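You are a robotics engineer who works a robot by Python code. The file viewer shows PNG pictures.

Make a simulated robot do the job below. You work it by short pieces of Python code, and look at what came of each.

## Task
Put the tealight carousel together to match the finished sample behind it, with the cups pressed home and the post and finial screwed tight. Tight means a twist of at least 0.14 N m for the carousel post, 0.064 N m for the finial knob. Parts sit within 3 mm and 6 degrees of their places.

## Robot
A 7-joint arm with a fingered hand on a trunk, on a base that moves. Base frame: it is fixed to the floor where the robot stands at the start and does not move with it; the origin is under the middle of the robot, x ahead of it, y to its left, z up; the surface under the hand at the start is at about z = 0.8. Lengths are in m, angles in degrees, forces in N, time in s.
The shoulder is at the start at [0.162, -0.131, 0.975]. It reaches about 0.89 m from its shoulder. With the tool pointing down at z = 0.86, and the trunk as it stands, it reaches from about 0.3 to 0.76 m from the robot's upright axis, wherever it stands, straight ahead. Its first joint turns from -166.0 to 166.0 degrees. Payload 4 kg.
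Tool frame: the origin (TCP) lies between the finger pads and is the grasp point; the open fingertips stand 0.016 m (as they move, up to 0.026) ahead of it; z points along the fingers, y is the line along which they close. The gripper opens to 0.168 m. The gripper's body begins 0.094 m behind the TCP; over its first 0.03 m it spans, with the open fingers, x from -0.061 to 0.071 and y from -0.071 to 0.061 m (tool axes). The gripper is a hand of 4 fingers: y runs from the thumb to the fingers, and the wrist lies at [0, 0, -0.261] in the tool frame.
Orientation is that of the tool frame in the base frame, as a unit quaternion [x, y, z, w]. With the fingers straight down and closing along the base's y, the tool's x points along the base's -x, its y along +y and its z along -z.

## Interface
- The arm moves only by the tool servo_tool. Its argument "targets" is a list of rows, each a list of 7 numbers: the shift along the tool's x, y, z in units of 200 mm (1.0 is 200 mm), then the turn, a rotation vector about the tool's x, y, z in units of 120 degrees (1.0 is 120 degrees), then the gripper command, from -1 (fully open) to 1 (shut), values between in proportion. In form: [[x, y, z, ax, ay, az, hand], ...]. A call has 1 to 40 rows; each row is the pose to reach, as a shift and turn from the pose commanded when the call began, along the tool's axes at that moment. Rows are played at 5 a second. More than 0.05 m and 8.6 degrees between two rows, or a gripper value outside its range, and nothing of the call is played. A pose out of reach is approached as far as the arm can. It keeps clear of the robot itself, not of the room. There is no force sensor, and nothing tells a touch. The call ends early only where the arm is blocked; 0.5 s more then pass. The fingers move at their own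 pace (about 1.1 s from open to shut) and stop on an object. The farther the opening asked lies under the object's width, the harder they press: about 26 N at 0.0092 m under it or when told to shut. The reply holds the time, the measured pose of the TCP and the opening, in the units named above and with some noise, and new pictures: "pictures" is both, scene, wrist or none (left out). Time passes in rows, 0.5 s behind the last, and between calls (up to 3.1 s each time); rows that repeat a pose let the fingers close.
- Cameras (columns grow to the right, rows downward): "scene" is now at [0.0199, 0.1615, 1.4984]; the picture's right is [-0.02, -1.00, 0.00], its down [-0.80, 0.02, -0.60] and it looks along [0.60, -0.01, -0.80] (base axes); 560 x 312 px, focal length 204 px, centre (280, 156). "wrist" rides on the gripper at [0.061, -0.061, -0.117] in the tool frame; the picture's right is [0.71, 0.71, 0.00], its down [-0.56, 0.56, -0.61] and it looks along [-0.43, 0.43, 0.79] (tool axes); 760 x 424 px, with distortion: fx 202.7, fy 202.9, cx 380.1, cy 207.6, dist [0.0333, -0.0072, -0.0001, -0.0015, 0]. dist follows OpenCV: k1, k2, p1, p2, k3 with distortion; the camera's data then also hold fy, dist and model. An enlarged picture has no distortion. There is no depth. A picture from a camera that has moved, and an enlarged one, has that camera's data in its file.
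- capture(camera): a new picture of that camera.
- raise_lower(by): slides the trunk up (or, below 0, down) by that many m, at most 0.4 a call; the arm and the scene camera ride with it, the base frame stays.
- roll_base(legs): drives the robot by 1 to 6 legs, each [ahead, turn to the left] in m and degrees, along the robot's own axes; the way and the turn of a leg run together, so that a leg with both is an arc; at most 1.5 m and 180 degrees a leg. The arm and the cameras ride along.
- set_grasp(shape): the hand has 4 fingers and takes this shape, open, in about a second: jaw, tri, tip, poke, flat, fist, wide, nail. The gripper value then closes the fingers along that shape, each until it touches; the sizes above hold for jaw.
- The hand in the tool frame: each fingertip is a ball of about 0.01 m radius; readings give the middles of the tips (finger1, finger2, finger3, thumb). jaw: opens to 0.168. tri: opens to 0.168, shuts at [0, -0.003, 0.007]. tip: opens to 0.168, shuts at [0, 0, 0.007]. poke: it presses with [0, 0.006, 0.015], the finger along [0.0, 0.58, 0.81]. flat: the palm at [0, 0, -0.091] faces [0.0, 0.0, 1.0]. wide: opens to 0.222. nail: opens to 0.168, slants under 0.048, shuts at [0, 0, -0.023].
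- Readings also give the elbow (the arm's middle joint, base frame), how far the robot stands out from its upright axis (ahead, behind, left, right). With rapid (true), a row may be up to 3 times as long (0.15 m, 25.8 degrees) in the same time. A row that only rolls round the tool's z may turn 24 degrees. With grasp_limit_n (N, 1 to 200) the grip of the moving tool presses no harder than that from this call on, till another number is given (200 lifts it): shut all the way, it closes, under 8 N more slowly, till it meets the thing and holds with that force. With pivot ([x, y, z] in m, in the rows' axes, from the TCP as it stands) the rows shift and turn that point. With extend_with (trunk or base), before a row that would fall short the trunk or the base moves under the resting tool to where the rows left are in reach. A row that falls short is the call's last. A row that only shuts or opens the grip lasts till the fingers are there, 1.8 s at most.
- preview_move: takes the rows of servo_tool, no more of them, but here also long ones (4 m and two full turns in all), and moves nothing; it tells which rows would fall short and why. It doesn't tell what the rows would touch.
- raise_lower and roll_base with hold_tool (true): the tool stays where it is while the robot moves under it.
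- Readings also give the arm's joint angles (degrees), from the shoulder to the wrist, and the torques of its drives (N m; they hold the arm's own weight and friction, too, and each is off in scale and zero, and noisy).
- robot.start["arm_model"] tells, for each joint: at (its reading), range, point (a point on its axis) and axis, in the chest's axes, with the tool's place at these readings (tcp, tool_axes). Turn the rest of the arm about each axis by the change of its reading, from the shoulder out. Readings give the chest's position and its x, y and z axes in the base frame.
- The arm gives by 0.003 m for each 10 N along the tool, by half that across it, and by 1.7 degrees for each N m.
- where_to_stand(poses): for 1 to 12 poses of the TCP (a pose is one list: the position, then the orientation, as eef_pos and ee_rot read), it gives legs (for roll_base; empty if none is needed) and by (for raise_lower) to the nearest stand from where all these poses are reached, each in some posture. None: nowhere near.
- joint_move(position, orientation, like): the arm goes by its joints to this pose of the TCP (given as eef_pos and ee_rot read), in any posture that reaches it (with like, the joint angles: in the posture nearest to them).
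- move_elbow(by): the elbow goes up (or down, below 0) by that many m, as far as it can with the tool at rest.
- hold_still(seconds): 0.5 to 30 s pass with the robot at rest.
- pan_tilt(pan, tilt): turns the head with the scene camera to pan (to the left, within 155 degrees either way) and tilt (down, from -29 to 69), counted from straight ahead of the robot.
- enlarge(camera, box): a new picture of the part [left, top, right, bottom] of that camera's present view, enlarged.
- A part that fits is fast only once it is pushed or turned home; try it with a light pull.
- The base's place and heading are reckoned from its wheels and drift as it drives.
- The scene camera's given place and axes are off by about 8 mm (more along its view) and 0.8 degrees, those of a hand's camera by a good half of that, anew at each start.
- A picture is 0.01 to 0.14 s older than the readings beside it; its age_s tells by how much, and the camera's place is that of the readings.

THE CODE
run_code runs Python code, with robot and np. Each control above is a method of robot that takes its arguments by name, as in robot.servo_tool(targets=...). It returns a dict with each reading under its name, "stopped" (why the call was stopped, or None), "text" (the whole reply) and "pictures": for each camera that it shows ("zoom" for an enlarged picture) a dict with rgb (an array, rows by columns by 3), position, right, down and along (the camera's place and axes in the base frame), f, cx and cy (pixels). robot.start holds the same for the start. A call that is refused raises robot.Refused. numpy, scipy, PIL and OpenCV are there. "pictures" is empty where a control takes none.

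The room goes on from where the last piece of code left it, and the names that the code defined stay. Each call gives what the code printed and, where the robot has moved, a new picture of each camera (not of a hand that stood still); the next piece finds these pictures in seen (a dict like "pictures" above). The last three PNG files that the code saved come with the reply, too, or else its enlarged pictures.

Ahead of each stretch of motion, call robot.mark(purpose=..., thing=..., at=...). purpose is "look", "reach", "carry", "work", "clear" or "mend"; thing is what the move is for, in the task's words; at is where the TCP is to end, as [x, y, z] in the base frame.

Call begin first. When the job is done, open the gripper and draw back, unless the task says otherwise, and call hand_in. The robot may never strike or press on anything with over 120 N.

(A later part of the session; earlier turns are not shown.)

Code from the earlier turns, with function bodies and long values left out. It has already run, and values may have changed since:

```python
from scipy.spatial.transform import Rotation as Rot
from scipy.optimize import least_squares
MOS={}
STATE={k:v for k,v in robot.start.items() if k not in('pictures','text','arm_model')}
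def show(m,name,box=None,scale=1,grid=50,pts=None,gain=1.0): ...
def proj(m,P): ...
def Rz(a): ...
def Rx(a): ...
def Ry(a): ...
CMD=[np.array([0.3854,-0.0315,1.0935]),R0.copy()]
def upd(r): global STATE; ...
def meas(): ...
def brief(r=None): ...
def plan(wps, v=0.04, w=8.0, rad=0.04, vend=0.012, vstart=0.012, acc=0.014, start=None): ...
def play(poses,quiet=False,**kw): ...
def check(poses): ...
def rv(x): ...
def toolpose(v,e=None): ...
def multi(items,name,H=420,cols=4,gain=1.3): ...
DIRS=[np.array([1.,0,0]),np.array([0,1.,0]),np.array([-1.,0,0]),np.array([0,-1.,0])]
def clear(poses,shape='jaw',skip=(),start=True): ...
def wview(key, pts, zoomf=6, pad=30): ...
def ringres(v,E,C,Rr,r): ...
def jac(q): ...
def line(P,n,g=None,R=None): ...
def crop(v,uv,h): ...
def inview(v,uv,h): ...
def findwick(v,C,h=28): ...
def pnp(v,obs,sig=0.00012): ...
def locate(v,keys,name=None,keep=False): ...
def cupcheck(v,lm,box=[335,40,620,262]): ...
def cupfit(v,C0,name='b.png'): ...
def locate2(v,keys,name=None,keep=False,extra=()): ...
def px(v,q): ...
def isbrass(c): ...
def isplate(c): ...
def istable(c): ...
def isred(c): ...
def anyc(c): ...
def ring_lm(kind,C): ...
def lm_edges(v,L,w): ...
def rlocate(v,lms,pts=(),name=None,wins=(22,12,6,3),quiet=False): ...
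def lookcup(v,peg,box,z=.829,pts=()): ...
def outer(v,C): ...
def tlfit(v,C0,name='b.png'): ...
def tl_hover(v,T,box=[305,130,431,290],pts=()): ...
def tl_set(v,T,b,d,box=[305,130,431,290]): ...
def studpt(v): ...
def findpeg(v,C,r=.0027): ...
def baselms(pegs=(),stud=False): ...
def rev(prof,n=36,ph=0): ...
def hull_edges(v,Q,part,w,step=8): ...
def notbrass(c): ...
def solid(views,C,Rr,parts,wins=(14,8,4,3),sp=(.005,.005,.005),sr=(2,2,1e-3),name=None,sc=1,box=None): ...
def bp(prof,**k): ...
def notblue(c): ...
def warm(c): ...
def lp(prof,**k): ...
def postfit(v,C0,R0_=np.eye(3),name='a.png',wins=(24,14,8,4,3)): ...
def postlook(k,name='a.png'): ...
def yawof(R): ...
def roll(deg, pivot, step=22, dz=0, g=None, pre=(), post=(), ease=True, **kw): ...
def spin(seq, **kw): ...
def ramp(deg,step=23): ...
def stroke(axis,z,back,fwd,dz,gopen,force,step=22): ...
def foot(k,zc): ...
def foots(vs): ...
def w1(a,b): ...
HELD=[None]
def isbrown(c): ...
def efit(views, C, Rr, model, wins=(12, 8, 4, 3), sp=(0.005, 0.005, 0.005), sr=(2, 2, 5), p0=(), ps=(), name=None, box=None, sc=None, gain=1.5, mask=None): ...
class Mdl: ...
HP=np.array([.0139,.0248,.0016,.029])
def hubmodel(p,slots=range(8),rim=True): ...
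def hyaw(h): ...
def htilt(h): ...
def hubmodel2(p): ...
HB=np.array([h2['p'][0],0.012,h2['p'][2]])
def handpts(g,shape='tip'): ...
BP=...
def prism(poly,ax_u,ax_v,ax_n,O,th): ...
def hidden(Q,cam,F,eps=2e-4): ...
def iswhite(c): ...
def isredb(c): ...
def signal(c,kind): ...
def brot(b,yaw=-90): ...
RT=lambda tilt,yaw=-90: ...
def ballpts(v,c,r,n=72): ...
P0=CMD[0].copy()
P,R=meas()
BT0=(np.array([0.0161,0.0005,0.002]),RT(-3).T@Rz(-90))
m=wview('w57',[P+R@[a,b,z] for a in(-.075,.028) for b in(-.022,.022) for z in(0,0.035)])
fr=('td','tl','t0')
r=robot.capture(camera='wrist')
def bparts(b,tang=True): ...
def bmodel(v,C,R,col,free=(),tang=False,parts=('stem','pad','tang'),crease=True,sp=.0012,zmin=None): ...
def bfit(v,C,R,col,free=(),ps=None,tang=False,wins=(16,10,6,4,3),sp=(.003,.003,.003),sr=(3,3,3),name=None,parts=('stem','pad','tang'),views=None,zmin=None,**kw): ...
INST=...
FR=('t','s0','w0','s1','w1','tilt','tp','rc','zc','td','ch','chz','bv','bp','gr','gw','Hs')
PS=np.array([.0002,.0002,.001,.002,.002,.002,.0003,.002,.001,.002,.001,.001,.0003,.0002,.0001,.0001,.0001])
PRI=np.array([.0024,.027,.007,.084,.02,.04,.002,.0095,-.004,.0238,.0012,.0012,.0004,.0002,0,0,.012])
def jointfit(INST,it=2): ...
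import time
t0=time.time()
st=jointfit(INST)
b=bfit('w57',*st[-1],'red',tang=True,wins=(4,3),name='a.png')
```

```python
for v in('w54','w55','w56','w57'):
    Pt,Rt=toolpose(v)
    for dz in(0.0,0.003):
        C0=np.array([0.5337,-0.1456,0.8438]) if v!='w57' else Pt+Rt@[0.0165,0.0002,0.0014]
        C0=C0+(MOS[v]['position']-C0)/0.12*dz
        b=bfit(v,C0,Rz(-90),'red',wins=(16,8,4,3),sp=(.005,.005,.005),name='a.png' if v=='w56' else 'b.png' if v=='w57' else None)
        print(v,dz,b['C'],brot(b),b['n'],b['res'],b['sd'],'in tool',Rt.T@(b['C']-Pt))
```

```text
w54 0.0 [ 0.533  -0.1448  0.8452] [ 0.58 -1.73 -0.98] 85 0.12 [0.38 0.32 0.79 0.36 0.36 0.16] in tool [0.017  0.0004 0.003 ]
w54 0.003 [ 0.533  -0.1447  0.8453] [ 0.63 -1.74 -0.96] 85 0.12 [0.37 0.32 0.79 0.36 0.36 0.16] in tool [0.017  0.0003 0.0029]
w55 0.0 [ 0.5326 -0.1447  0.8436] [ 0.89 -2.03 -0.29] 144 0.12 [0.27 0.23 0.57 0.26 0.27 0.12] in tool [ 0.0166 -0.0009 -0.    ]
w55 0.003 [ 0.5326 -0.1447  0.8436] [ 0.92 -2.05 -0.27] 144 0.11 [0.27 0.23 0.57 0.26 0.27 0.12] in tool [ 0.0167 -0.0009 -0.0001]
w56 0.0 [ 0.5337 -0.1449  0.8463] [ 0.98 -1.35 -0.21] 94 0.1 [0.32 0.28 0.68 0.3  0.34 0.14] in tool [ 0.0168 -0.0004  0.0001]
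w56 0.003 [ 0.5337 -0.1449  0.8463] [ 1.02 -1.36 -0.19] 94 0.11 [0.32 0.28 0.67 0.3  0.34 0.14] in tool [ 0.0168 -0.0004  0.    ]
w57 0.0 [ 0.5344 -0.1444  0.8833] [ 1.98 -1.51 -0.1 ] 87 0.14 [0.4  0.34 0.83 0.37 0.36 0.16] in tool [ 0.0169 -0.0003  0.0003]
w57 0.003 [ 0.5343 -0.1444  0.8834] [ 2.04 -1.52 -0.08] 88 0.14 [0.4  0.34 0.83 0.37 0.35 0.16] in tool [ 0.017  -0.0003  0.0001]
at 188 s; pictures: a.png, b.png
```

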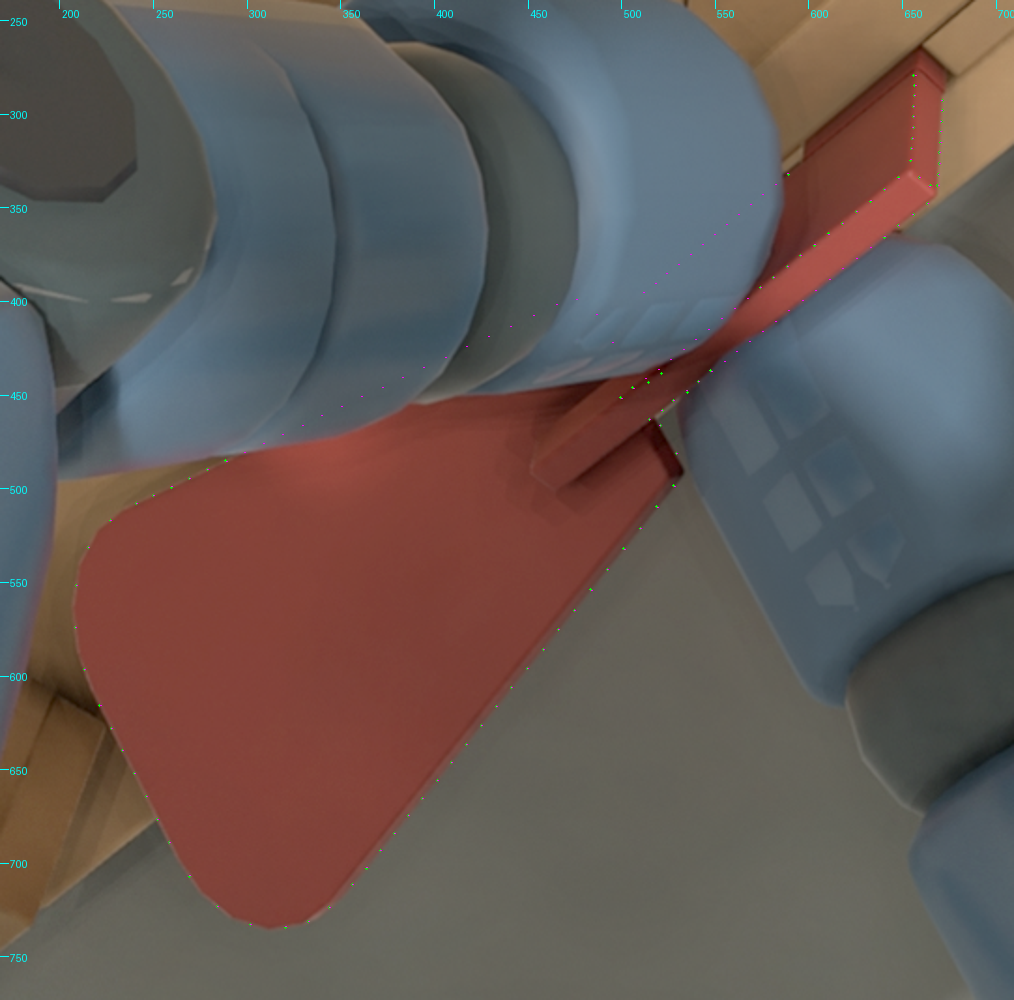

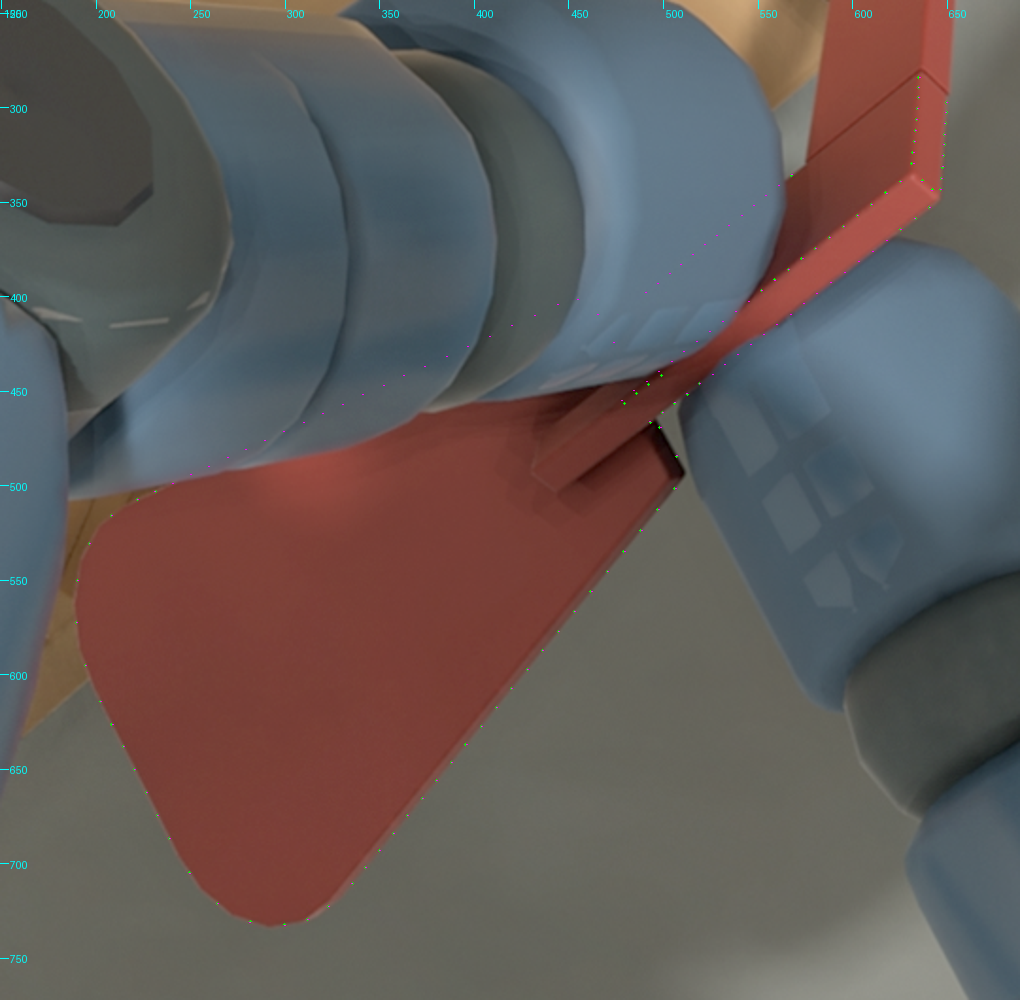

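```python
def bparts(b,tang=True):
    ex,ey,ez=np.eye(3)
    P={'stem':prism([[0,0],[b['Ls'],0],[b['Ls'],-b['Hs']],[0,-b['Hs']]],ex,ez,ey,np.zeros(3),b['t'])}
    a=np.radians(b['tilt']*1000);v=np.array([0,np.cos(a),np.sin(a)]);n=np.array([0,-np.sin(a),np.cos(a)])
    al=np.arctan2(b['w1']-b['w0'],b['s1']-b['s0']);rc=b['rc'];cx=b['s1']-rc;cy=b['w0']+(cx-b['s0'])*np.tan(al)-rc/np.cos(al)
    arc=[[cx+rc*np.cos(q),cy+rc*np.sin(q)] for q in np.linspace(np.pi/2+al,0,6)]
    P['pad']=prism([[b['s0'],b['w0']]]+arc+[[p[0],-p[1]] for p in arc[::-1]]+[[b['s0'],-b['w0']]],ex,v,n,np.array([0,0,b['zc']]),b['tp'])
    if tang:
        x0,x1,z0,z1,c,cz=b['t0'],b['t0']+b['tl'],-b['Hs'],-b['Hs']-b['td'],b['ch'],b['chz']
        P['tang']=prism([[x0,z0],[x1,z0],[x1,z1+cz],[x1-c,z1],[x0+c,z1],[x0,z1+cz]],ex,ez,ey,np.zeros(3),b['tt'])
    return P
BP['tt']=.0026
Pt,Rt=toolpose('w57')
b0=bfit('w57',Pt+Rt@[0.0169,-0.0003,0.0002],Rx(2)@Rz(-90),'red',wins=(8,4,3))
fr=('td','tl','t0','tt','ch','chz')
for sp_,sr_ in((1e-6,1e-4),(.0005,.5)):
    b=bfit('w57',b0['C'],b0['R'],'red',free=fr,ps=[.004,.001,.0005,.0005,.001,.001],tang=True,wins=(12,6,4,3),sp=[sp_]*3,sr=[sr_]*3,name='a.png',box=[560,180,680,360],sc=6)
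    print(b['C'],brot(b),dict(zip(fr,np.round(b['p']*1000,2).tolist())),b['n'],b['inl'],b['res'],'in tool',Rt.T@(b['C']-Pt))
# rack board height: block edges
v='w57'
show('w57','b.png',box=[500,0,800,260],scale=4,gain=1.3,grid=20)
```

```text
[ 0.5343 -0.1444  0.8834] [ 2.04 -1.52 -0.08] {'td': 22.86, 'tl': 10.42, 't0': -0.27, 'tt': 2.56, 'ch': 1.25, 'chz': 2.04} 154 150 0.16 in tool [ 0.0169 -0.0003  0.0001]
[ 0.5343 -0.1444  0.8835] [ 2.09 -1.63 -0.07] {'td': 23.03, 'tl': 10.43, 't0': -0.22, 'tt': 2.56, 'ch': 1.26, 'chz': 2.11} 154 150 0.14 in tool [ 0.017  -0.0004  0.    ]
at 188 s; pictures: a.png, b.png
```

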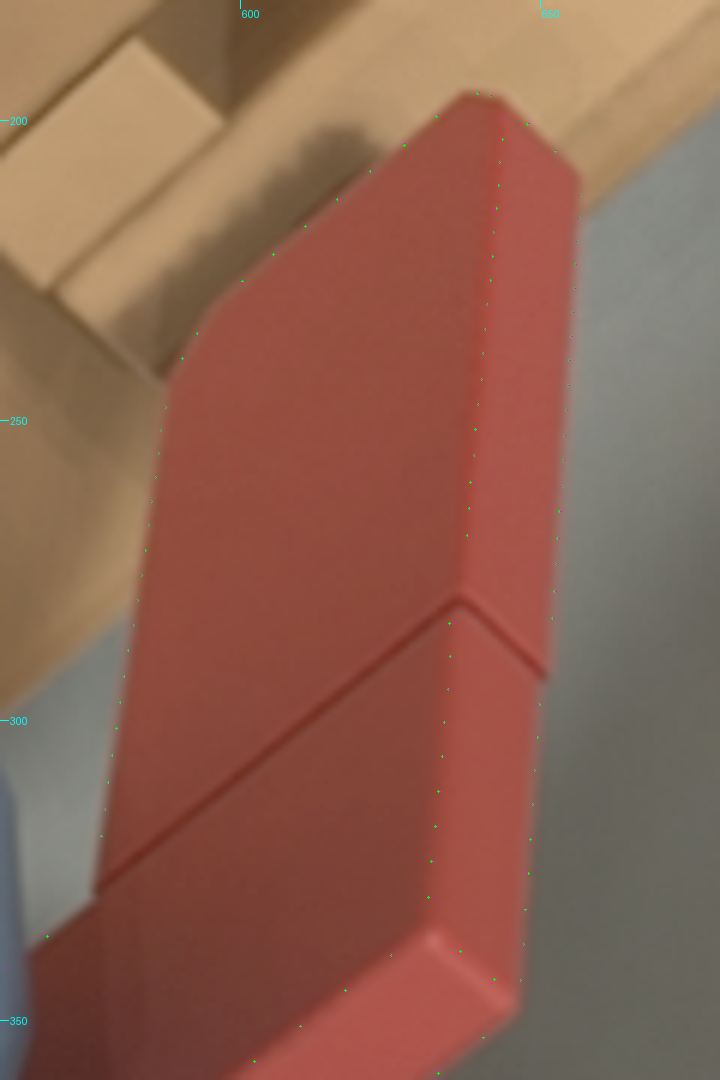

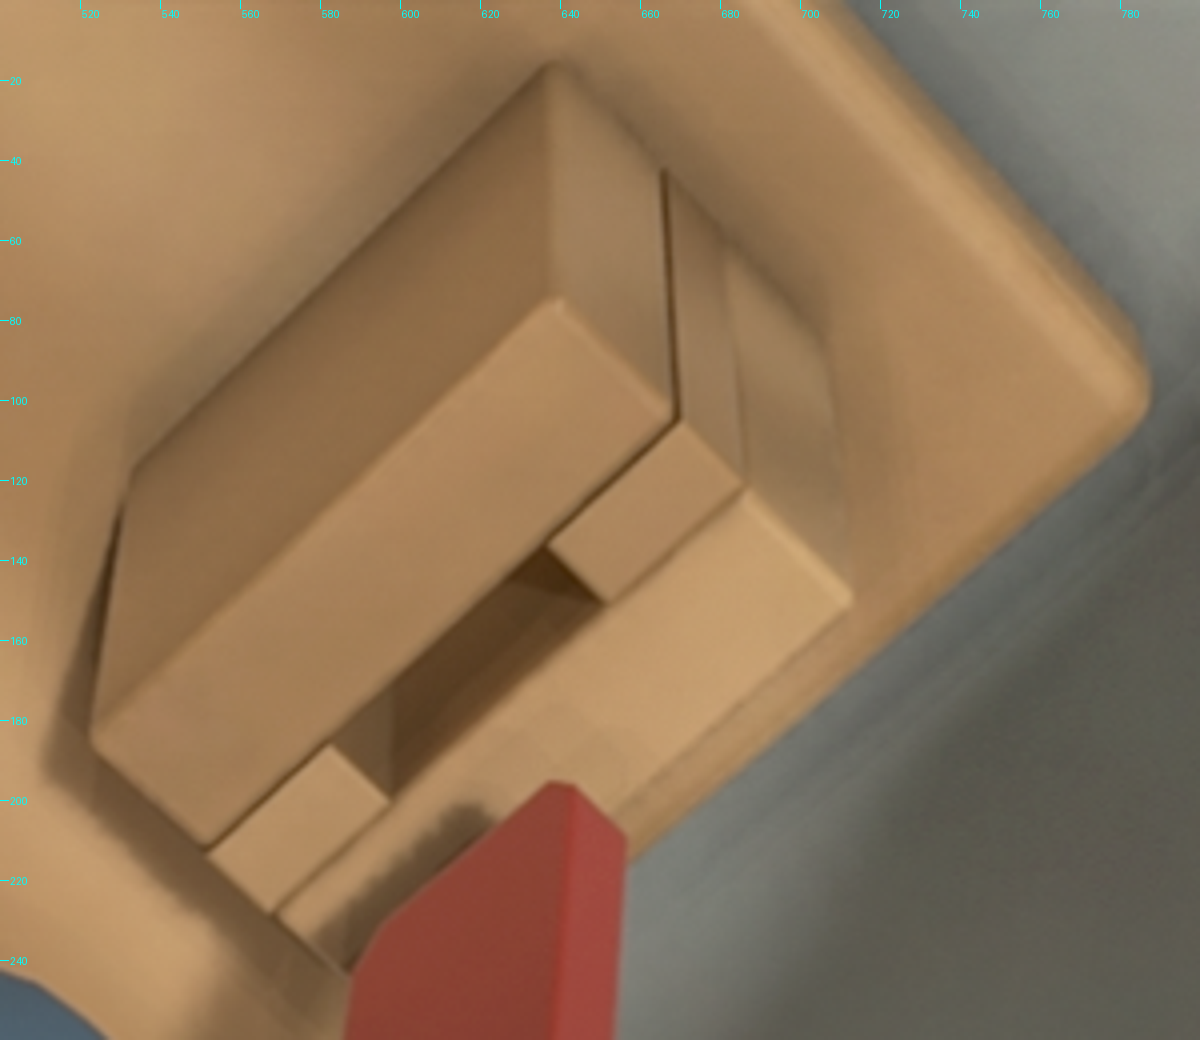

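```python
BP.update(td=.023,tl=.0104,t0=-.0002,tt=.00256,ch=.00125,chz=.0021)
def inhand(v,b):
    Pt,Rt=toolpose(v);return Rt.T@(b['C']-Pt),Rt.T@b['R']
b=bfit('w57',b0['C'],b0['R'],'red',tang=True,wins=(6,4,3));BT=inhand('w57',b);print(BT[0],brot(b),b['res'],b['sd'])
RIN=0.01452
def seat(Ch,Rh,phi,dz=0):
    # blade pose in the slot whose direction is nearest to phi
    k=np.round((phi-np.degrees(np.arctan2(Rh[1,0],Rh[0,0])))/45);Rs=Rh@Rz(45*k)
    return Ch+Rs@[RIN,0,0.012+dz],Rs
def tool4(Cb,Rb,BT): Rt=Rb@BT[1].T;return Cb-Rt@BT[0],Rt
def bladeballs(BT):
    Q=[[s,0,-.006,.007] for s in np.arange(.005,.035,.007)]+[[.005,0,z,.0055] for z in(-.016,-.023,-.03)]
    for s in np.arange(.035,.082,.008):
        w=.007+(s-.027)/.058*.013
        for u in(-.8,-.4,0,.4,.8): Q.append([s,u*w*.766,-.004+u*w*.643,.005])
    Q=np.array(Q);return np.c_[Q[:,:3]@BT[1].T+BT[0],Q[:,3]]
IDLE=[np.array([0.105,0.001])]
def handpts(g,shape='tip'):
    r=max(0.0097,0.005+0.168*(1-g)/4);out=[]
    def fing(Dd,T):
        B=np.array([0.045,-0.096]);d=np.linalg.norm(T-B);a=min((d*d+.0553**2-.061**2)/(2*d),.0553);h=np.sqrt(max(.0553**2-a*a,0));u=(T-B)/d;K=B+a*u+h*np.array([u[1],-u[0]])
        for A_,B_,r0,r1 in((B,K,.015,.017),(K,T,.014,.0105)):
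            for t in np.linspace(0,1,8): p=A_+(B_-A_)*t;out.append([*(Dd*p[0])[:2],p[1],r0+(r1-r0)*t])
    for i,Dd in enumerate(DIRS):
        fing(Dd,(IDLE[0] if g>.99 else np.array([0.123,-0.012])) if (shape=='tip' and i in(0,2)) else np.array([r,0.006]))
    for a in np.radians(np.arange(0,360,30)):
        out.append([.043*np.cos(a),.043*np.sin(a),-.112,.022]);out.append([.03*np.cos(a),.03*np.sin(a),-.14,.025])
    for z in(-.17,-.2,-.23,-.26): out.append([0,0,z,.05])
    out+=[[.066,-.062,-.123,.022],[.05,-.048,-.14,.014],[.058,-.055,-.16,.01]]
    H=np.array(out)
    return H if HELD[0] is None else np.vstack([H,HELD[0]])
HUB=[np.array([0.6388,0.0015,0.9765]),Rz(2.5)]
HELD[0]=bladeballs(BT)
Ph,Rh=tool4(*seat(*HUB,-135,0.023+0.006),BT);print(Ph,yawof(Rh))
P0=CMD[0].copy()
ps=plan([([P0[0]+.003,P0[1]+.005,1.0],None,None),([Ph[0]-.012,Ph[1]-.018,1.066],Rh,None),([Ph[0],Ph[1],1.045],None,None),(Ph,None,None)],v=0.04,rad=[.06,.03,.015],vend=0.005)
clear(ps,shape='tip',skip=('rack',));check(ps);print(np.round([p[0] for p in ps],3))
```

```text
[ 0.017  -0.0004 -0.0001] [ 2.15 -1.63 -0.04] 0.13 [0.13 0.1  0.28 0.14 0.11 0.07]
[ 0.6179 -0.022   1.019 ] -132.65401679449286
clear: {'sample': 135, 'wall': 81, 'pots': 399, 'finial': 403, 'post': (11, [0.62, -0.02, 1.03]), 'base': 44, 'hub': (5, [0.62, -0.02, 1.02])}
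13 rows: would fall short: row 8, 9, 10, 11, 12 (row 8: the arm can't take that pose from this posture; short by 0.01 m and 3.0 degrees; another posture of the arm reaches the last pose; with extend_with the robot looks for a place from which the rows are in reach)
[[ 0.535 -0.161  0.897]
 [ 0.535 -0.16   0.923]
 [ 0.537 -0.157  0.96 ]
 [ 0.544 -0.145  0.994]
 [ 0.553 -0.131  1.011]
 [ 0.563 -0.112  1.025]
 [ 0.576 -0.091  1.037]
 [ 0.588 -0.07   1.049]
 [ 0.6   -0.051  1.059]
 [ 0.61  -0.033  1.057]
 [ 0.617 -0.023  1.039]
 [ 0.618 -0.022  1.025]
 [ 0.618 -0.022  1.019]]
at 188 s; pictures: scene, wrist
```

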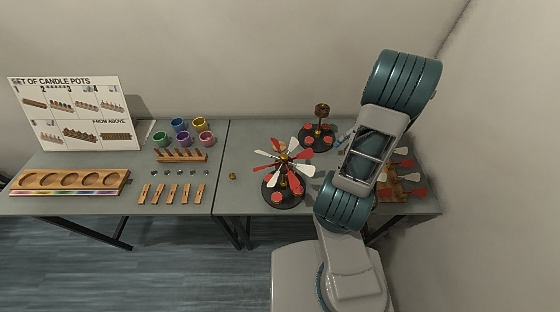

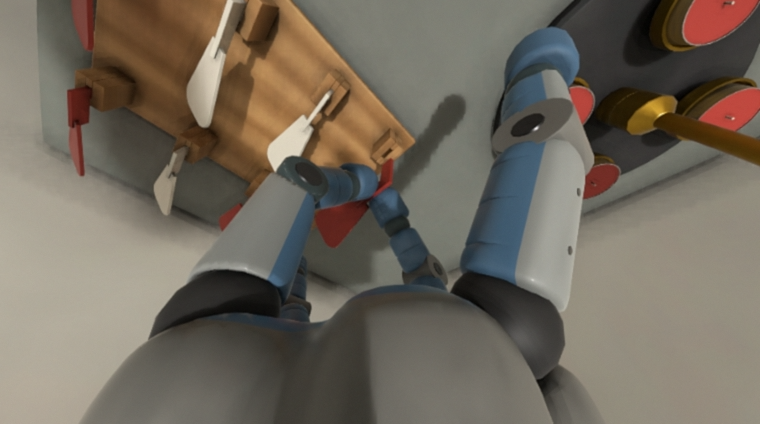

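```python
am=robot.start['arm_model']
print([j['range'] for j in am['joints']] if 'joints' in am else am)
for dzt in(0,0.045):
    print('trunk +',dzt)
    for phi,tilt in((-135,-5),(-45,-5),(-225,8),(45,8),(-180,-5),(-90,-5),(-45,8)):
        Rs=Rz(phi+90)@RT(tilt);Pc=np.r_[HUB[0][:2]+0.031*np.array([np.cos(np.radians(phi)),np.sin(np.radians(phi))]),0]
        mid=Rz((phi+90)/2)@RT(tilt/2)
        q=[([0.54,-0.15,1.0-dzt],RT(0),1.),([0.58,-0.08,1.04-dzt],mid,1.),(Pc+[0,0,1.05-dzt],Rs,1.),(Pc+[0,0,0.988-dzt],Rs,1.)]
        q=plan(q,v=0.045)
        print(phi,tilt,end=' ');check(q)
```

```text
{'at': [52.24, -61.91, -11.7, 101.7, -54.2, 90.0, -26.14], 'range': [[-164.0, 164.0], [-135.0, 135.0], [-84.0, 118.0], [2.0, 147.0], [-84.0, 84.0], [-115.0, 115.0], [-172.0, 172.0]], 'point': [[0.06, 0.0, -0.1597], [0.1617, -0.1312, -0.0797], [0.1617, -0.1312, 0.0001], [0.1439, -0.1343, 0.2642], [0.3524, -0.0987, 0.3001], [0.3854, -0.0315, 0.3001], [0.3854, -0.0315, 0.2301]], 'axis': [[0.0, 0.0, -1.0], [0.0, 0.0, -1.0], [-0.168, 0.9858, 0.0], [-0.168, 0.9858, 0.0], [0.0, 0.0, -1.0], [-0.8978, 0.4405, 0.0], [0.0, 0.0, -1.0]], 'slides': [False, False, False, False, False, False, False], 'tcp': [0.3854, -0.0315, 0.0393], 'tool_axes': [[-1.0, -0.0001, 0.0], [-0.0001, 1.0, 0.0], [0.0, 0.0, -1.0]]}
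trunk + 0
-135 -5 13 rows: would fall short: row 9, 10 (row 9: the arm can't take that pose from this posture; short by 0.01 m and 4.0 degrees; another posture of the arm reaches the last pose; with extend_with the robot looks for a place from which the rows are in reach)
-45 -5 13 rows: every row is in reach
-225 8 24 rows: every row is in reach
45 8 24 rows: every row is in reach
-180 -5 19 rows: every row is in reach
-90 -5 11 rows: would fall short: row 8 (row 8: the arm can't take that pose from this posture; short by 0.004 m and 0.0 degrees; another posture of the arm reaches the last pose; with extend_with the robot looks for a place from which the rows are in reach)
-45 8 13 rows: every row is in reach
trunk + 0.045
-135 -5 12 rows: every row is in reach
-45 -5 12 rows: every row is in reach
-225 8 23 rows: every row is in reach
45 8 23 rows: every row is in reach
-180 -5 18 rows: every row is in reach
-90 -5 10 rows: every row is in reach
-45 8 12 rows: would fall short: row 8, 9, 10 (row 8: the arm can't take that pose from this posture; short by 0.008 m and 2.0 degrees; another posture of the arm reaches the last pose; with extend_with the robot looks for a place from which the rows are in reach)
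at 188 s; pictures: scene, wrist
```

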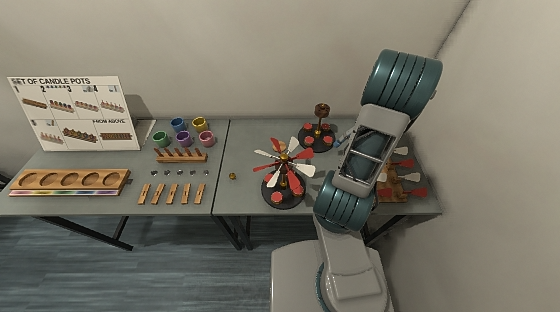

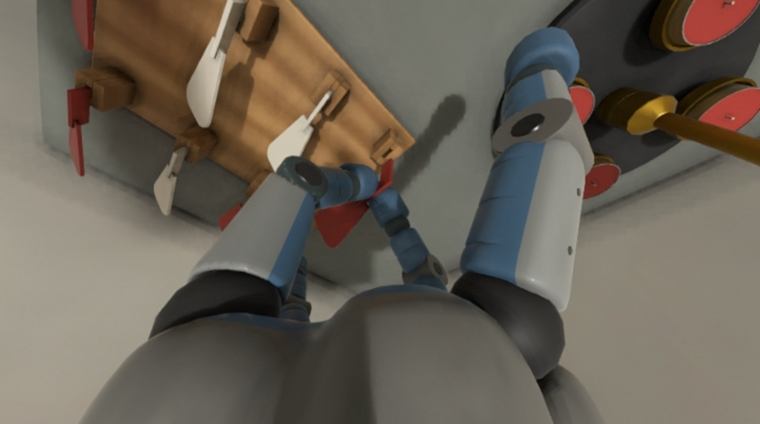

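```python
c0=STATE['chest position'][2]
r=upd(robot.raise_lower(by=0.048)); print(r['text'][:200]); dz=STATE['chest position'][2]-c0; print(dz, STATE['trunk travel left (down, up)'])
CMD[0]=CMD[0]+[0,0,0.048]; brief()
P0=CMD[0].copy()
ps=plan([([P0[0]+.003,P0[1]+.005,1.0],None,None),([Ph[0]-.012,Ph[1]-.018,1.064],Rh,None),([Ph[0],Ph[1],1.045],None,None),(Ph,None,None)],v=0.04,rad=[.05,.03,.015],vend=0.005)
if clear(ps,shape='tip',skip=('rack',))>0.003 and check(ps) and abs(dz-0.048)<0.003:
    play(ps,grasp_limit_n=6)
```

```text
time: 188.7
eef_pos: [0.5333, -0.1609, 0.9336]
ee_rot: [0.708, 0.706, -0.019, 0.017]
finger_gap: 0.0038
shape: tip
fingertips: [[0.1043, 0.0, 0.0011], [0.0008, 0.0095, 0.0053], [-0.1042, -0.0002, 0.00
0.04760000000000009 [-0.587, 0.003]
t 188.7 P [ 0.5333 -0.1609  0.9336] err mm [-1.   0.9  0.6] rot err [ 0.08  0.16 -0.17] gap 0.0038 stopped None
  q [-8.7, 36.8, 16.4, 112.0, 4.3, 50.2, -31.4] tau [0.24, 0.01, -10.74, -5.61, 0.18, 0.08, -0.03] chest [0.0, -0.0004, 1.1021] base [0.0025, 0.0016, -0.2]
  tips [[0.1043, 0.0, 0.0011], [0.0008, 0.0095, 0.0053], [-0.1042, -0.0002, 0.0015], [-0.0004, -0.0098, 0.0061]]
clear: {'sample': 139, 'wall': 81, 'pots': 399, 'finial': 407, 'post': (11, [0.62, -0.02, 1.03]), 'base': 85, 'hub': (5, [0.62, -0.02, 1.02])}
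12 rows: every row is in reach
t 191.6 P [ 0.6186 -0.0213  1.019 ] err mm [0.7 0.7 0. ] rot err [0.13 0.01 0.16] gap 0.0021 stopped None
  q [-23.6, 30.6, 27.1, 78.2, 17.0, 78.7, 18.9] tau [0.24, 0.4, -13.36, -5.8, 0.0, 0.11, 0.03] chest [0.0001, -0.0006, 1.1021] base [0.0025, 0.0016, -0.2]
  tips [[0.1059, 0.0004, 0.0001], [-0.0004, 0.0097, 0.0053], [-0.1059, -0.0007, 0.0013], [-0.0004, -0.0098, 0.0061]]
at 192 s; pictures: scene, wrist
```

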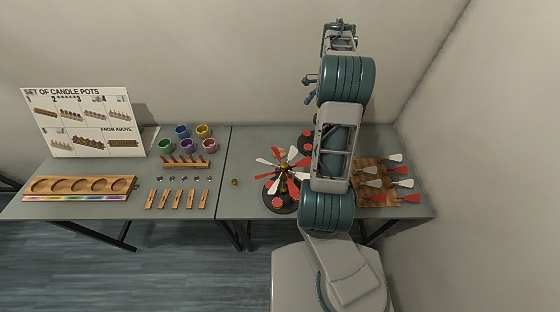

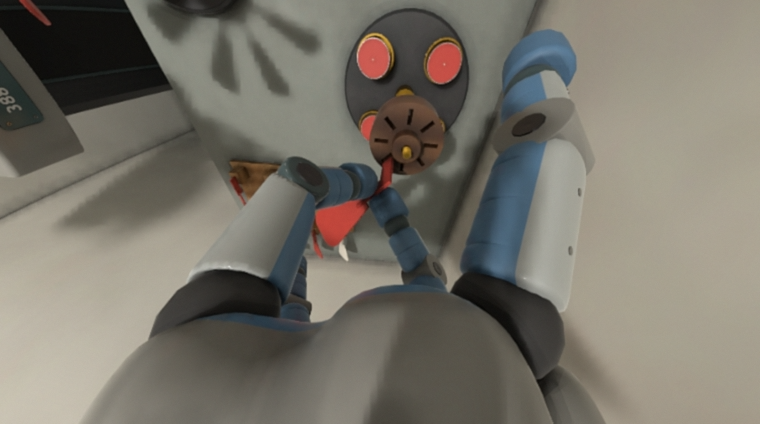

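```python
PLACED=[]   # (slot index k relative to hub frame, colour)
def hubmodel3(p):
    ri,ro,hw,Rd=HP; rb,hb,rh=HB
    M=Mdl();k=dict(kind='log',pol=1,ins=notblue,out=isbrown,d=3,minG=2.5)
    for i in range(8):
        if i in SKIP: continue
        R_=Rz(45*i);u=R_[:,0];w=R_[:,1]
        for sg in(1,-1): M.seg(ri*u+sg*hw*w,ro*u+sg*hw*w,sg*w,8,wmax=12,**k)
        M.seg(ro*u-hw*w,ro*u+hw*w,u,3,m=.25,**k);M.seg(ri*u-hw*w,ri*u+hw*w,-u,3,m=.25,**k)
    M.ring(0,Rd,np.arange(0,360,4.),kind='log',pol=0,ins=isbrown,out=notblue,d=4,minG=1.5)
    M.ring(hb,rb,np.arange(0,360,6.),kind='log',pol=-1,ins=notblue,out=notblue,d=3,minG=1.5,wmax=8)
    return M.out()
SKIP=[]
def occl(v,Ch,Rh_,blades):
    cam=MOS[v]['position'];Fs=[]
    for C,R in blades:
        for E,F in bparts(BP,True).values(): Fs.append((C,R,F if len(F)<14 else F,))
    ring=lambda r,z0,z1:[(np.array([np.cos(a),np.sin(a),0]),r) for a in np.radians(np.arange(0,360,30))]+[(np.array([0,0,1.]),z1),(np.array([0,0,-1.]),-z0)]
    def mask(v_,Q):
        Q=Q[None]
        for C,R,F in Fs:
            if hidden((Q-C)@R,R.T@(cam-C),F,-5e-4)[0]: return True
        q=(Q-Ch)@Rh_;c=Rh_.T@(cam-Ch)
        if q[0,2]<.006 and hidden(q,c,ring(.011,0,.012),-4e-4)[0]: return True
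        return bool(hidden(q,c,ring(.003,.012,.022),-6e-4)[0])
    memo={}
    def m2(v_,Q):
        k=tuple(np.round(Q*2000).astype(int))
        if k not in memo: memo[k]=mask(v_,Q)
        return memo[k]
    return m2
def rel(b,h,phi):
    Cs,Rs=seat(h['C'],h['R'],phi);tip=b['C']+b['R']@[0.005,0,-0.035];S=Cs+Rs@[0.005,0,-0.012]
    return Rs.T@(tip-S),np.degrees(Rot.from_matrix(Rs.T@b['R']).as_rotvec())
def look(key,phi,col,pic=True,first=False):
    global BT,SKIP
    P,R=meas();Cb,Rb=P+R@BT[0],R@BT[1]
    pts=[HUB[0]+[a,b,0.004] for a in(-.028,.028) for b in(-.028,.028)]+[Cb+Rb@q for q in([.085,.016,.009],[.085,-.016,-.017],[0,0,0],[0,0,-.035],[.075,.017,.01])]
    wview(key,pts,pad=90);SKIP=[k for k,c in PLACED]
    zmin=None if Cb[2]-0.035>HUB[0][2]+.001 else HUB[0][2]+.0015-Cb[2]
    b=bfit(key,Cb,Rb,col,tang=True,wins=(16,8,4,3) if first else (8,4,3),zmin=zmin,sp=(.002,.002,.002),sr=(2,2,2))
    others=[(HUB[0]+HUB[1]@Rz(45*k)@[RIN,0,.012],HUB[1]@Rz(45*k)) for k,c in PLACED]
    h=efit([key],HUB[0],HUB[1],hubmodel3,wins=(24,12,6,4,3) if first else (12,6,4,3),sp=(.003,.003,.002),sr=(1,1,6),mask=occl(key,*HUB,[(b['C'],b['R'])]+others))
    BT=inhand(key,b);d,a=rel(b,h,phi)
    print(key,'hub',h['C'],'yaw %.2f'%hyaw(h),htilt(h),(h['n'],h['inl'],h['res']),'| blade in tool',np.round(1000*BT[0],2),(b['n'],b['inl'],b['res']))
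    print('   tang tip - slot mouth (radial, sideways, up) mm',np.round(1000*d,2),' roll,pitch,yaw',np.round(a,2))
    HUB[0]=h['C'];HUB[1]=h['R'];LOOKS[key]=dict(b=b,h=h,d=d,a=a,cmd=(CMD[0].copy(),CMD[1].copy()),phi=phi)
    if pic:
        Cs,Rs=seat(h['C'],h['R'],phi);E=np.vstack([h['obs'][0][2],b['obs'][0][2]]);S=Cs+Rs@[0.005,0,-0.012]
        foot=[b['C']+b['R']@[s,y,-0.035] for s in np.linspace(-.0002,.0102,12) for y in(-.00128,.00128)];foot=[q-b['R'][:,2]*(Rs[:,2]@(q-S)) for q in foot]
        multi([(key,proj(key,(h['C']+b['C']+b['R']@[.085,0,0])/2+[0,0,0])+[40,-40],480,[E]),(key,proj(key,S),75,[proj(key,np.array(foot))])],'a.png',H=760,cols=2,gain=1.5)
    return b,h
LOOKS={}
b,h=look('w58',-135,'red',first=True)
```

```text
w58 hub [0.6392 0.0014 0.9757] yaw -1.57 [ 0.2  -0.09] (266, 256, 0.28) | blade in tool [16.71 -0.29  0.54] (171, 151, 0.28)
   tang tip - slot mouth (radial, sideways, up) mm [-1.01  0.69  6.27]  roll,pitch,yaw [-0.59  0.73  3.96]
at 192 s; pictures: a.png
```

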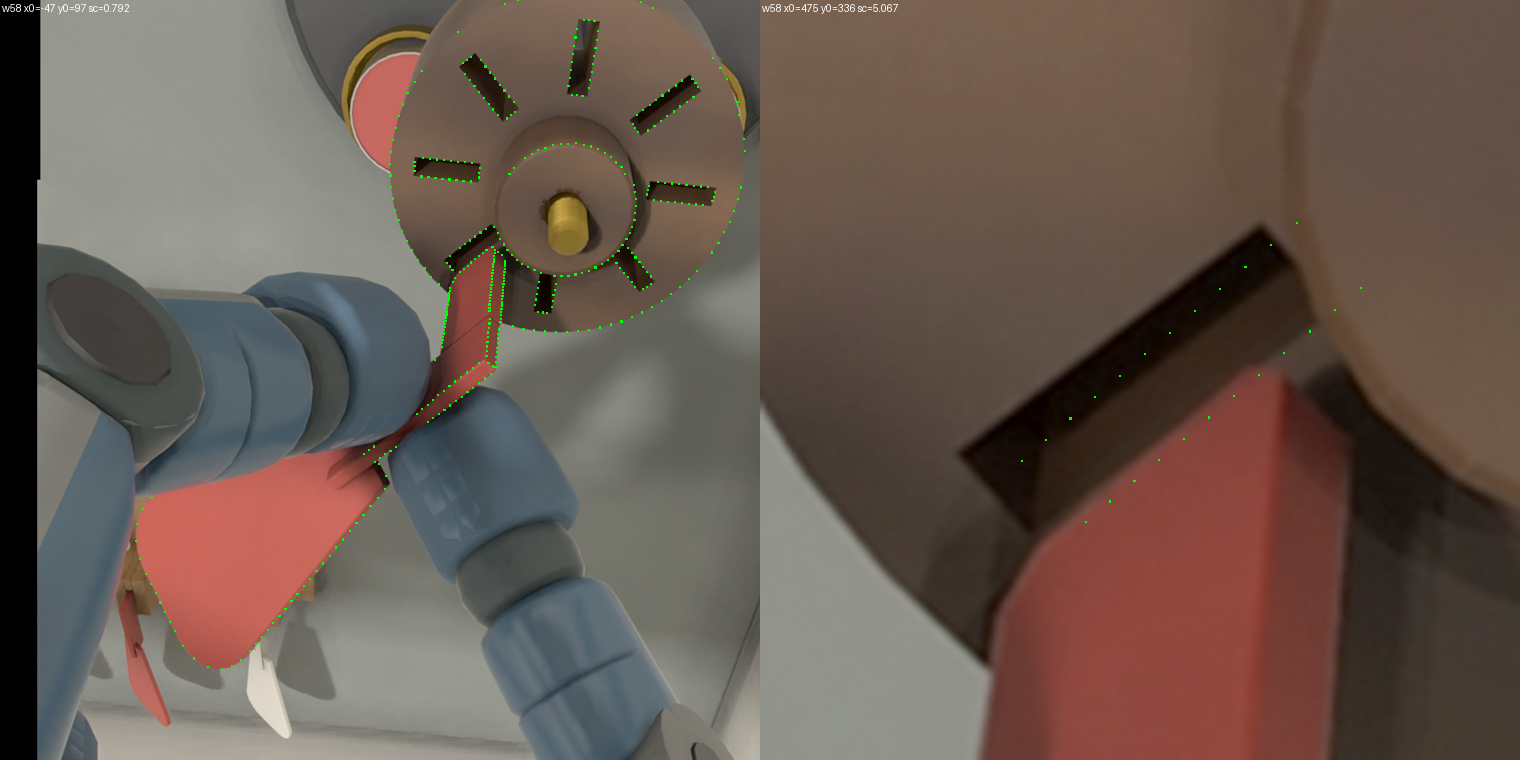

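```python
upd(robot.hold_still(seconds=1.0));brief()
b,h=look('w59',-135,'red',first=True)
```

```text
t 192.6 P [ 0.6185 -0.0212  1.0192] err mm [0.6 0.8 0.2] rot err [ 0.18 -0.09  0.16] gap 0.0016 stopped None
  q [-23.6, 30.6, 27.1, 78.2, 16.9, 78.7, 18.9] tau [0.54, -0.04, -13.02, -5.94, 0.1, 0.13, -0.03] chest [0.0001, -0.0005, 1.1021] base [0.0025, 0.0016, -0.2]
  tips [[0.1113, 0.0005, -0.0027], [-0.0004, 0.0097, 0.0053], [-0.1114, 0.0004, -0.0017], [-0.0004, -0.0098, 0.0061]]
w59 hub [0.6392 0.0015 0.9757] yaw -1.60 [ 0.19 -0.19] (269, 257, 0.26) | blade in tool [16.71 -0.15  0.49] (169, 149, 0.25)
   tang tip - slot mouth (radial, sideways, up) mm [-1.06  0.59  6.57]  roll,pitch,yaw [-1.    0.75  3.93]
at 193 s; pictures: scene, wrist, a.png
```

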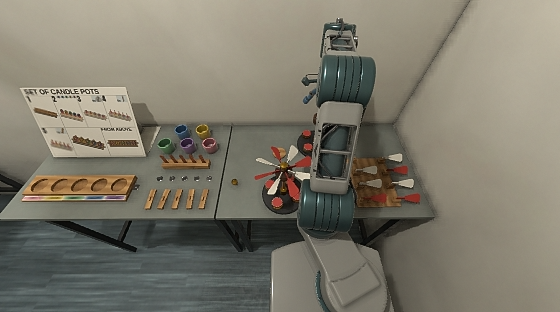

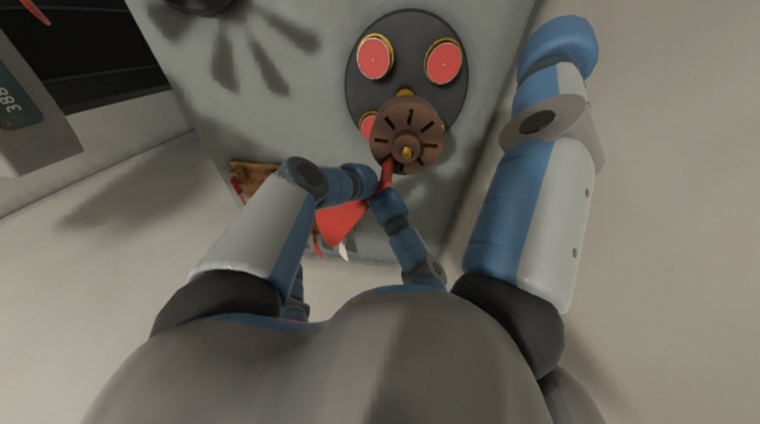

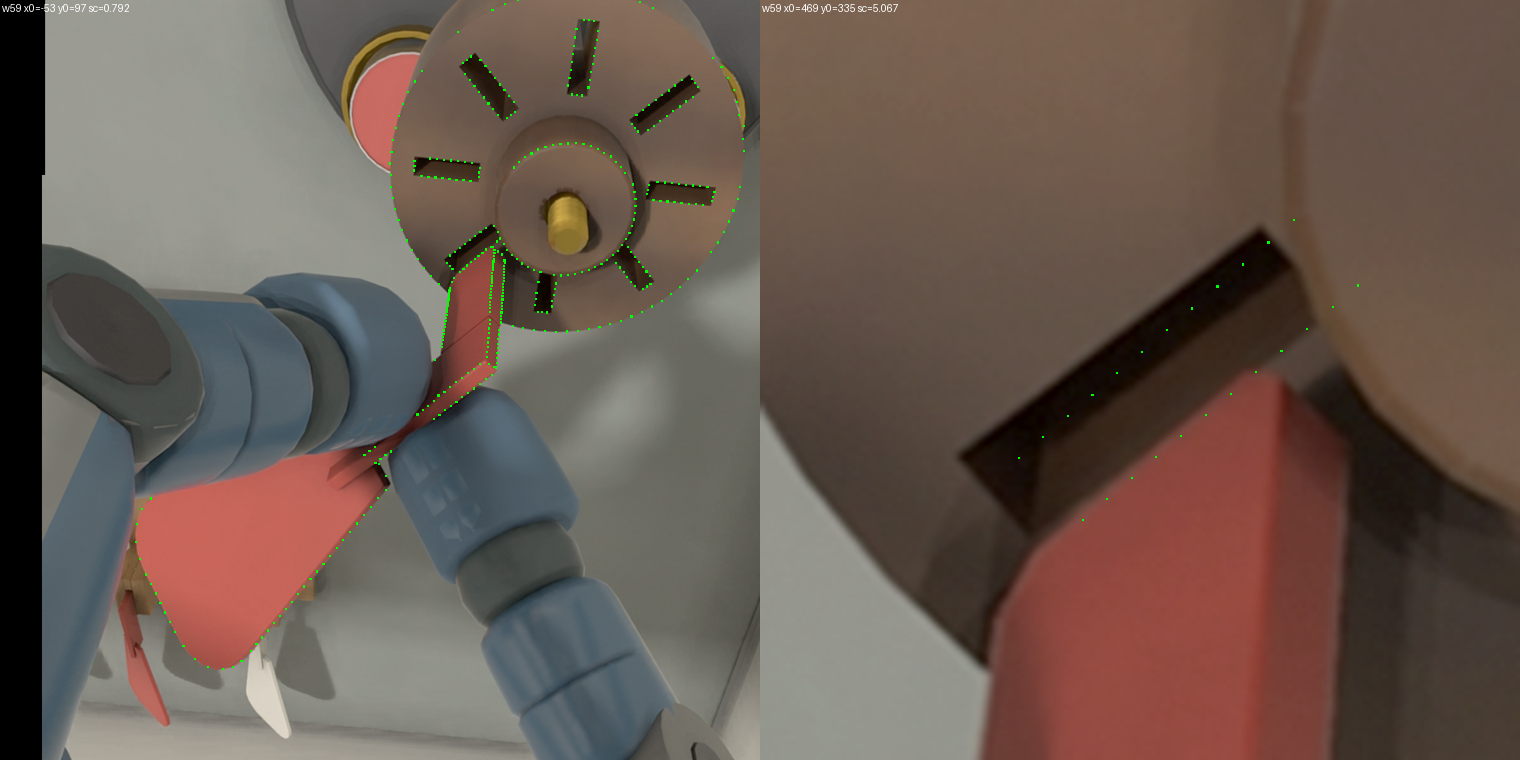

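```python
def resid(b):
    Q,Tn,On,G=b['md'](b['p']);v,idx,E,gi=b['obs'][0];r=b['rs'][0]
    for j in np.unique(gi):
        k=gi==j;q=Q[idx[k]]*1000
        if k.sum()>=2: print(G[j]['part'],'sil' if G[j]['sil'] else 'cre',np.round(q[0],1),np.round(q[-1],1),k.sum(),'/',len(G[j]['idx']),'res %.2f sd %.2f'%(np.median(r[k]),r[k].std()))
resid(b)
S=b['C']+b['R']@[.005,0,-.02];c=proj('w59',S)
b2=bfit('w59',b['C'],b['R'],'red',tang=True,wins=(3,),name='b.png',box=[c[0]-70,c[1]-80,c[0]+70,c[1]+120],sc=5)
```

```text
stem sil [ 1.   1.2 -0.1] [25.8  1.2 -0.1] 15 / 22 res 0.46 sd 0.37
stem cre [ 1.  -1.2 -0. ] [25.8 -1.2 -0. ] 15 / 22 res -0.23 sd 1.33
stem cre [ 0.   0.4 -0. ] [ 0.  -0.4 -0. ] 2 / 2 res 1.19 sd 0.13
stem sil [  0.1   1.2 -10.9] [ 0.1  1.2 -1. ] 9 / 9 res -0.17 sd 0.11
stem cre [  0.   -1.2 -10.9] [ 0.  -1.2 -1. ] 9 / 9 res -2.41 sd 0.19
pad sil [28.5  6.1  0.2] [71.1 13.4  6.4] 22 / 22 res -0.37 sd 0.29
pad sil [84.5  4.   0.8] [84.5 -5.3 -7.1] 7 / 7 res -0.03 sd 0.16
pad sil [27.2  3.1 -2.4] [27.2  4.8 -1. ] 2 / 4 res -0.11 sd 0.16
tang sil [ 10.2  -1.2 -13.7] [ 10.2  -1.2 -31.9] 20 / 20 res -0.18 sd 0.13
tang sil [  9.8  -1.2 -33.5] [  9.3  -1.2 -34.2] 2 / 2 res 0.12 sd 0.04
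tang sil [  8.1  -1.2 -34.9] [  1.9  -1.2 -34.9] 8 / 8 res 0.04 sd 0.09
tang sil [  0.7  -1.3 -34.2] [  0.3  -1.3 -33.4] 2 / 2 res 0.32 sd 0.06
tang sil [ -0.2   1.2 -31.9] [ -0.2   1.2 -12.8] 21 / 21 res 0.11 sd 0.12
tang cre [ -0.2  -1.3 -31.9] [ -0.2  -1.3 -12.8] 21 / 21 res 0.26 sd 0.20
tang sil [ -0.2   0.4 -32.8] [ -0.2  -0.4 -32.8] 2 / 2 res -0.16 sd 0.51
at 193 s; pictures: b.png
```

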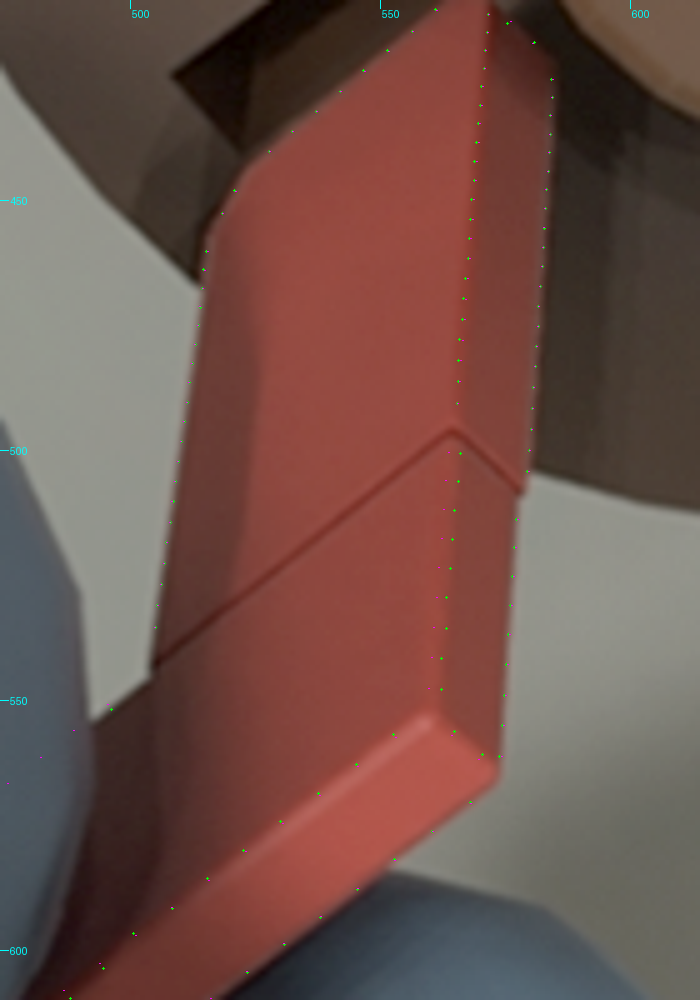

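```python
_bm=bmodel
def bmodel(v,C,R,col,free=(),tang=False,parts=('stem','pad','tang'),crease=True,sp=.0012,zmin=None):
    md=_bm(v,C,R,col,free,tang,parts,crease,sp,zmin)
    def model(p):
        Q,T,O,G=md(p);return Q,T,O,[g for g in G if g['sil'] or g['part']=='tang' or not tang]
    return model
for v in('w57','w58','w59'):
    Pt,Rt=toolpose(v);bb=bfit(v,Pt+Rt@BT[0],Rt@BT[1],'red',tang=True,wins=(8,4,3));it=inhand(v,bb)
    print(v,np.round(it[0]*1000,2),np.round(np.degrees(Rot.from_matrix(RT(0)@it[1]@Rz(90)).as_rotvec()),2),bb['n'],bb['inl'],bb['res'],bb['sd'], 'tip',np.round(1000*(it[0]+it[1]@[.005,0,-.035]),2))
    if v!='w57': print(rel(bb,LOOKS[v]['h'],-135))
b=bb;BT=it
def aim(b,h,phi,up,side=0,rad=0,cmd=None,pitch=0,roll=0):
    # command that brings the tang tip 'up' above the slot's mouth
    Cs,Rs=seat(h['C'],h['R'],phi);S=Cs+Rs@[0.005+rad,side,-0.012+up];Rd=Rs@Rx(roll)@Ry(pitch);Cd=S-Rd@[0.005,0,-0.035]
    dR=Rd@b['R'].T;P0,R0_=cmd or CMD
    Pt,Rt=toolpose(b['obs'][0][0]);Pn=Cd+dR@(Pt-b['C'])
    return P0+(Pn-Pt),dR@R0_
Pn,Rn=aim(b,h,-135,0.0015);print(1000*(Pn-CMD[0]),yawof(Rn))
play(line(Pn,3,R=Rn))
b,h=look('w60',-135,'red')
```

```text
w57 [16.99 -0.4  -0.11] [ 5.34 -1.65  0.06] 137 137 0.12 [0.14 0.1  0.31 0.18 0.13 0.08] tip [15.27  0.62 35.18]
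w58 [16.7  -0.34  0.4 ] [ 6.28 -1.16 -0.13] 143 138 0.24 [0.06 0.18 0.32 0.16 0.14 0.09] tip [15.56  0.36 35.73]
(array([-0.0011,  0.0006,  0.0064]), array([-0.5961,  0.8323,  3.9801]))
w59 [16.7  -0.2   0.34] [ 6.28 -0.77 -0.17] 144 140 0.22 [0.06 0.18 0.32 0.16 0.14 0.09] tip [15.56  0.26 35.67]
(array([-0.0011,  0.0005,  0.0067]), array([-1.0157,  0.8635,  3.9503]))
[-1.8291  1.0343 -5.0256] -136.6280975696146
t 193.5 P [ 0.6166 -0.0205  1.0133] err mm [ 0.6  0.5 -0.6] rot err [0.1  0.08 0.06] gap 0.0016 stopped None
  q [-24.3, 30.4, 27.4, 78.9, 20.0, 77.7, 21.0] tau [-0.15, -0.01, -13.53, -5.58, 0.19, 0.04, 0.02] chest [0.0002, -0.0005, 1.1021] base [0.0025, 0.0016, -0.2]
  tips [[0.1113, 0.0005, -0.0027], [-0.0004, 0.0097, 0.0053], [-0.1114, 0.0004, -0.0017], [-0.0004, -0.0098, 0.0061]]
w60 hub [0.6392 0.0016 0.9751] yaw -1.56 [ 0.03 -0.15] (259, 248, 0.24) | blade in tool [16.66 -0.16  0.39] (130, 127, 0.25)
   tang tip - slot mouth (radial, sideways, up) mm [0.47 0.27 1.07]  roll,pitch,yaw [-0.15 -0.01 -0.14]
at 194 s; pictures: scene, wrist, a.png
```

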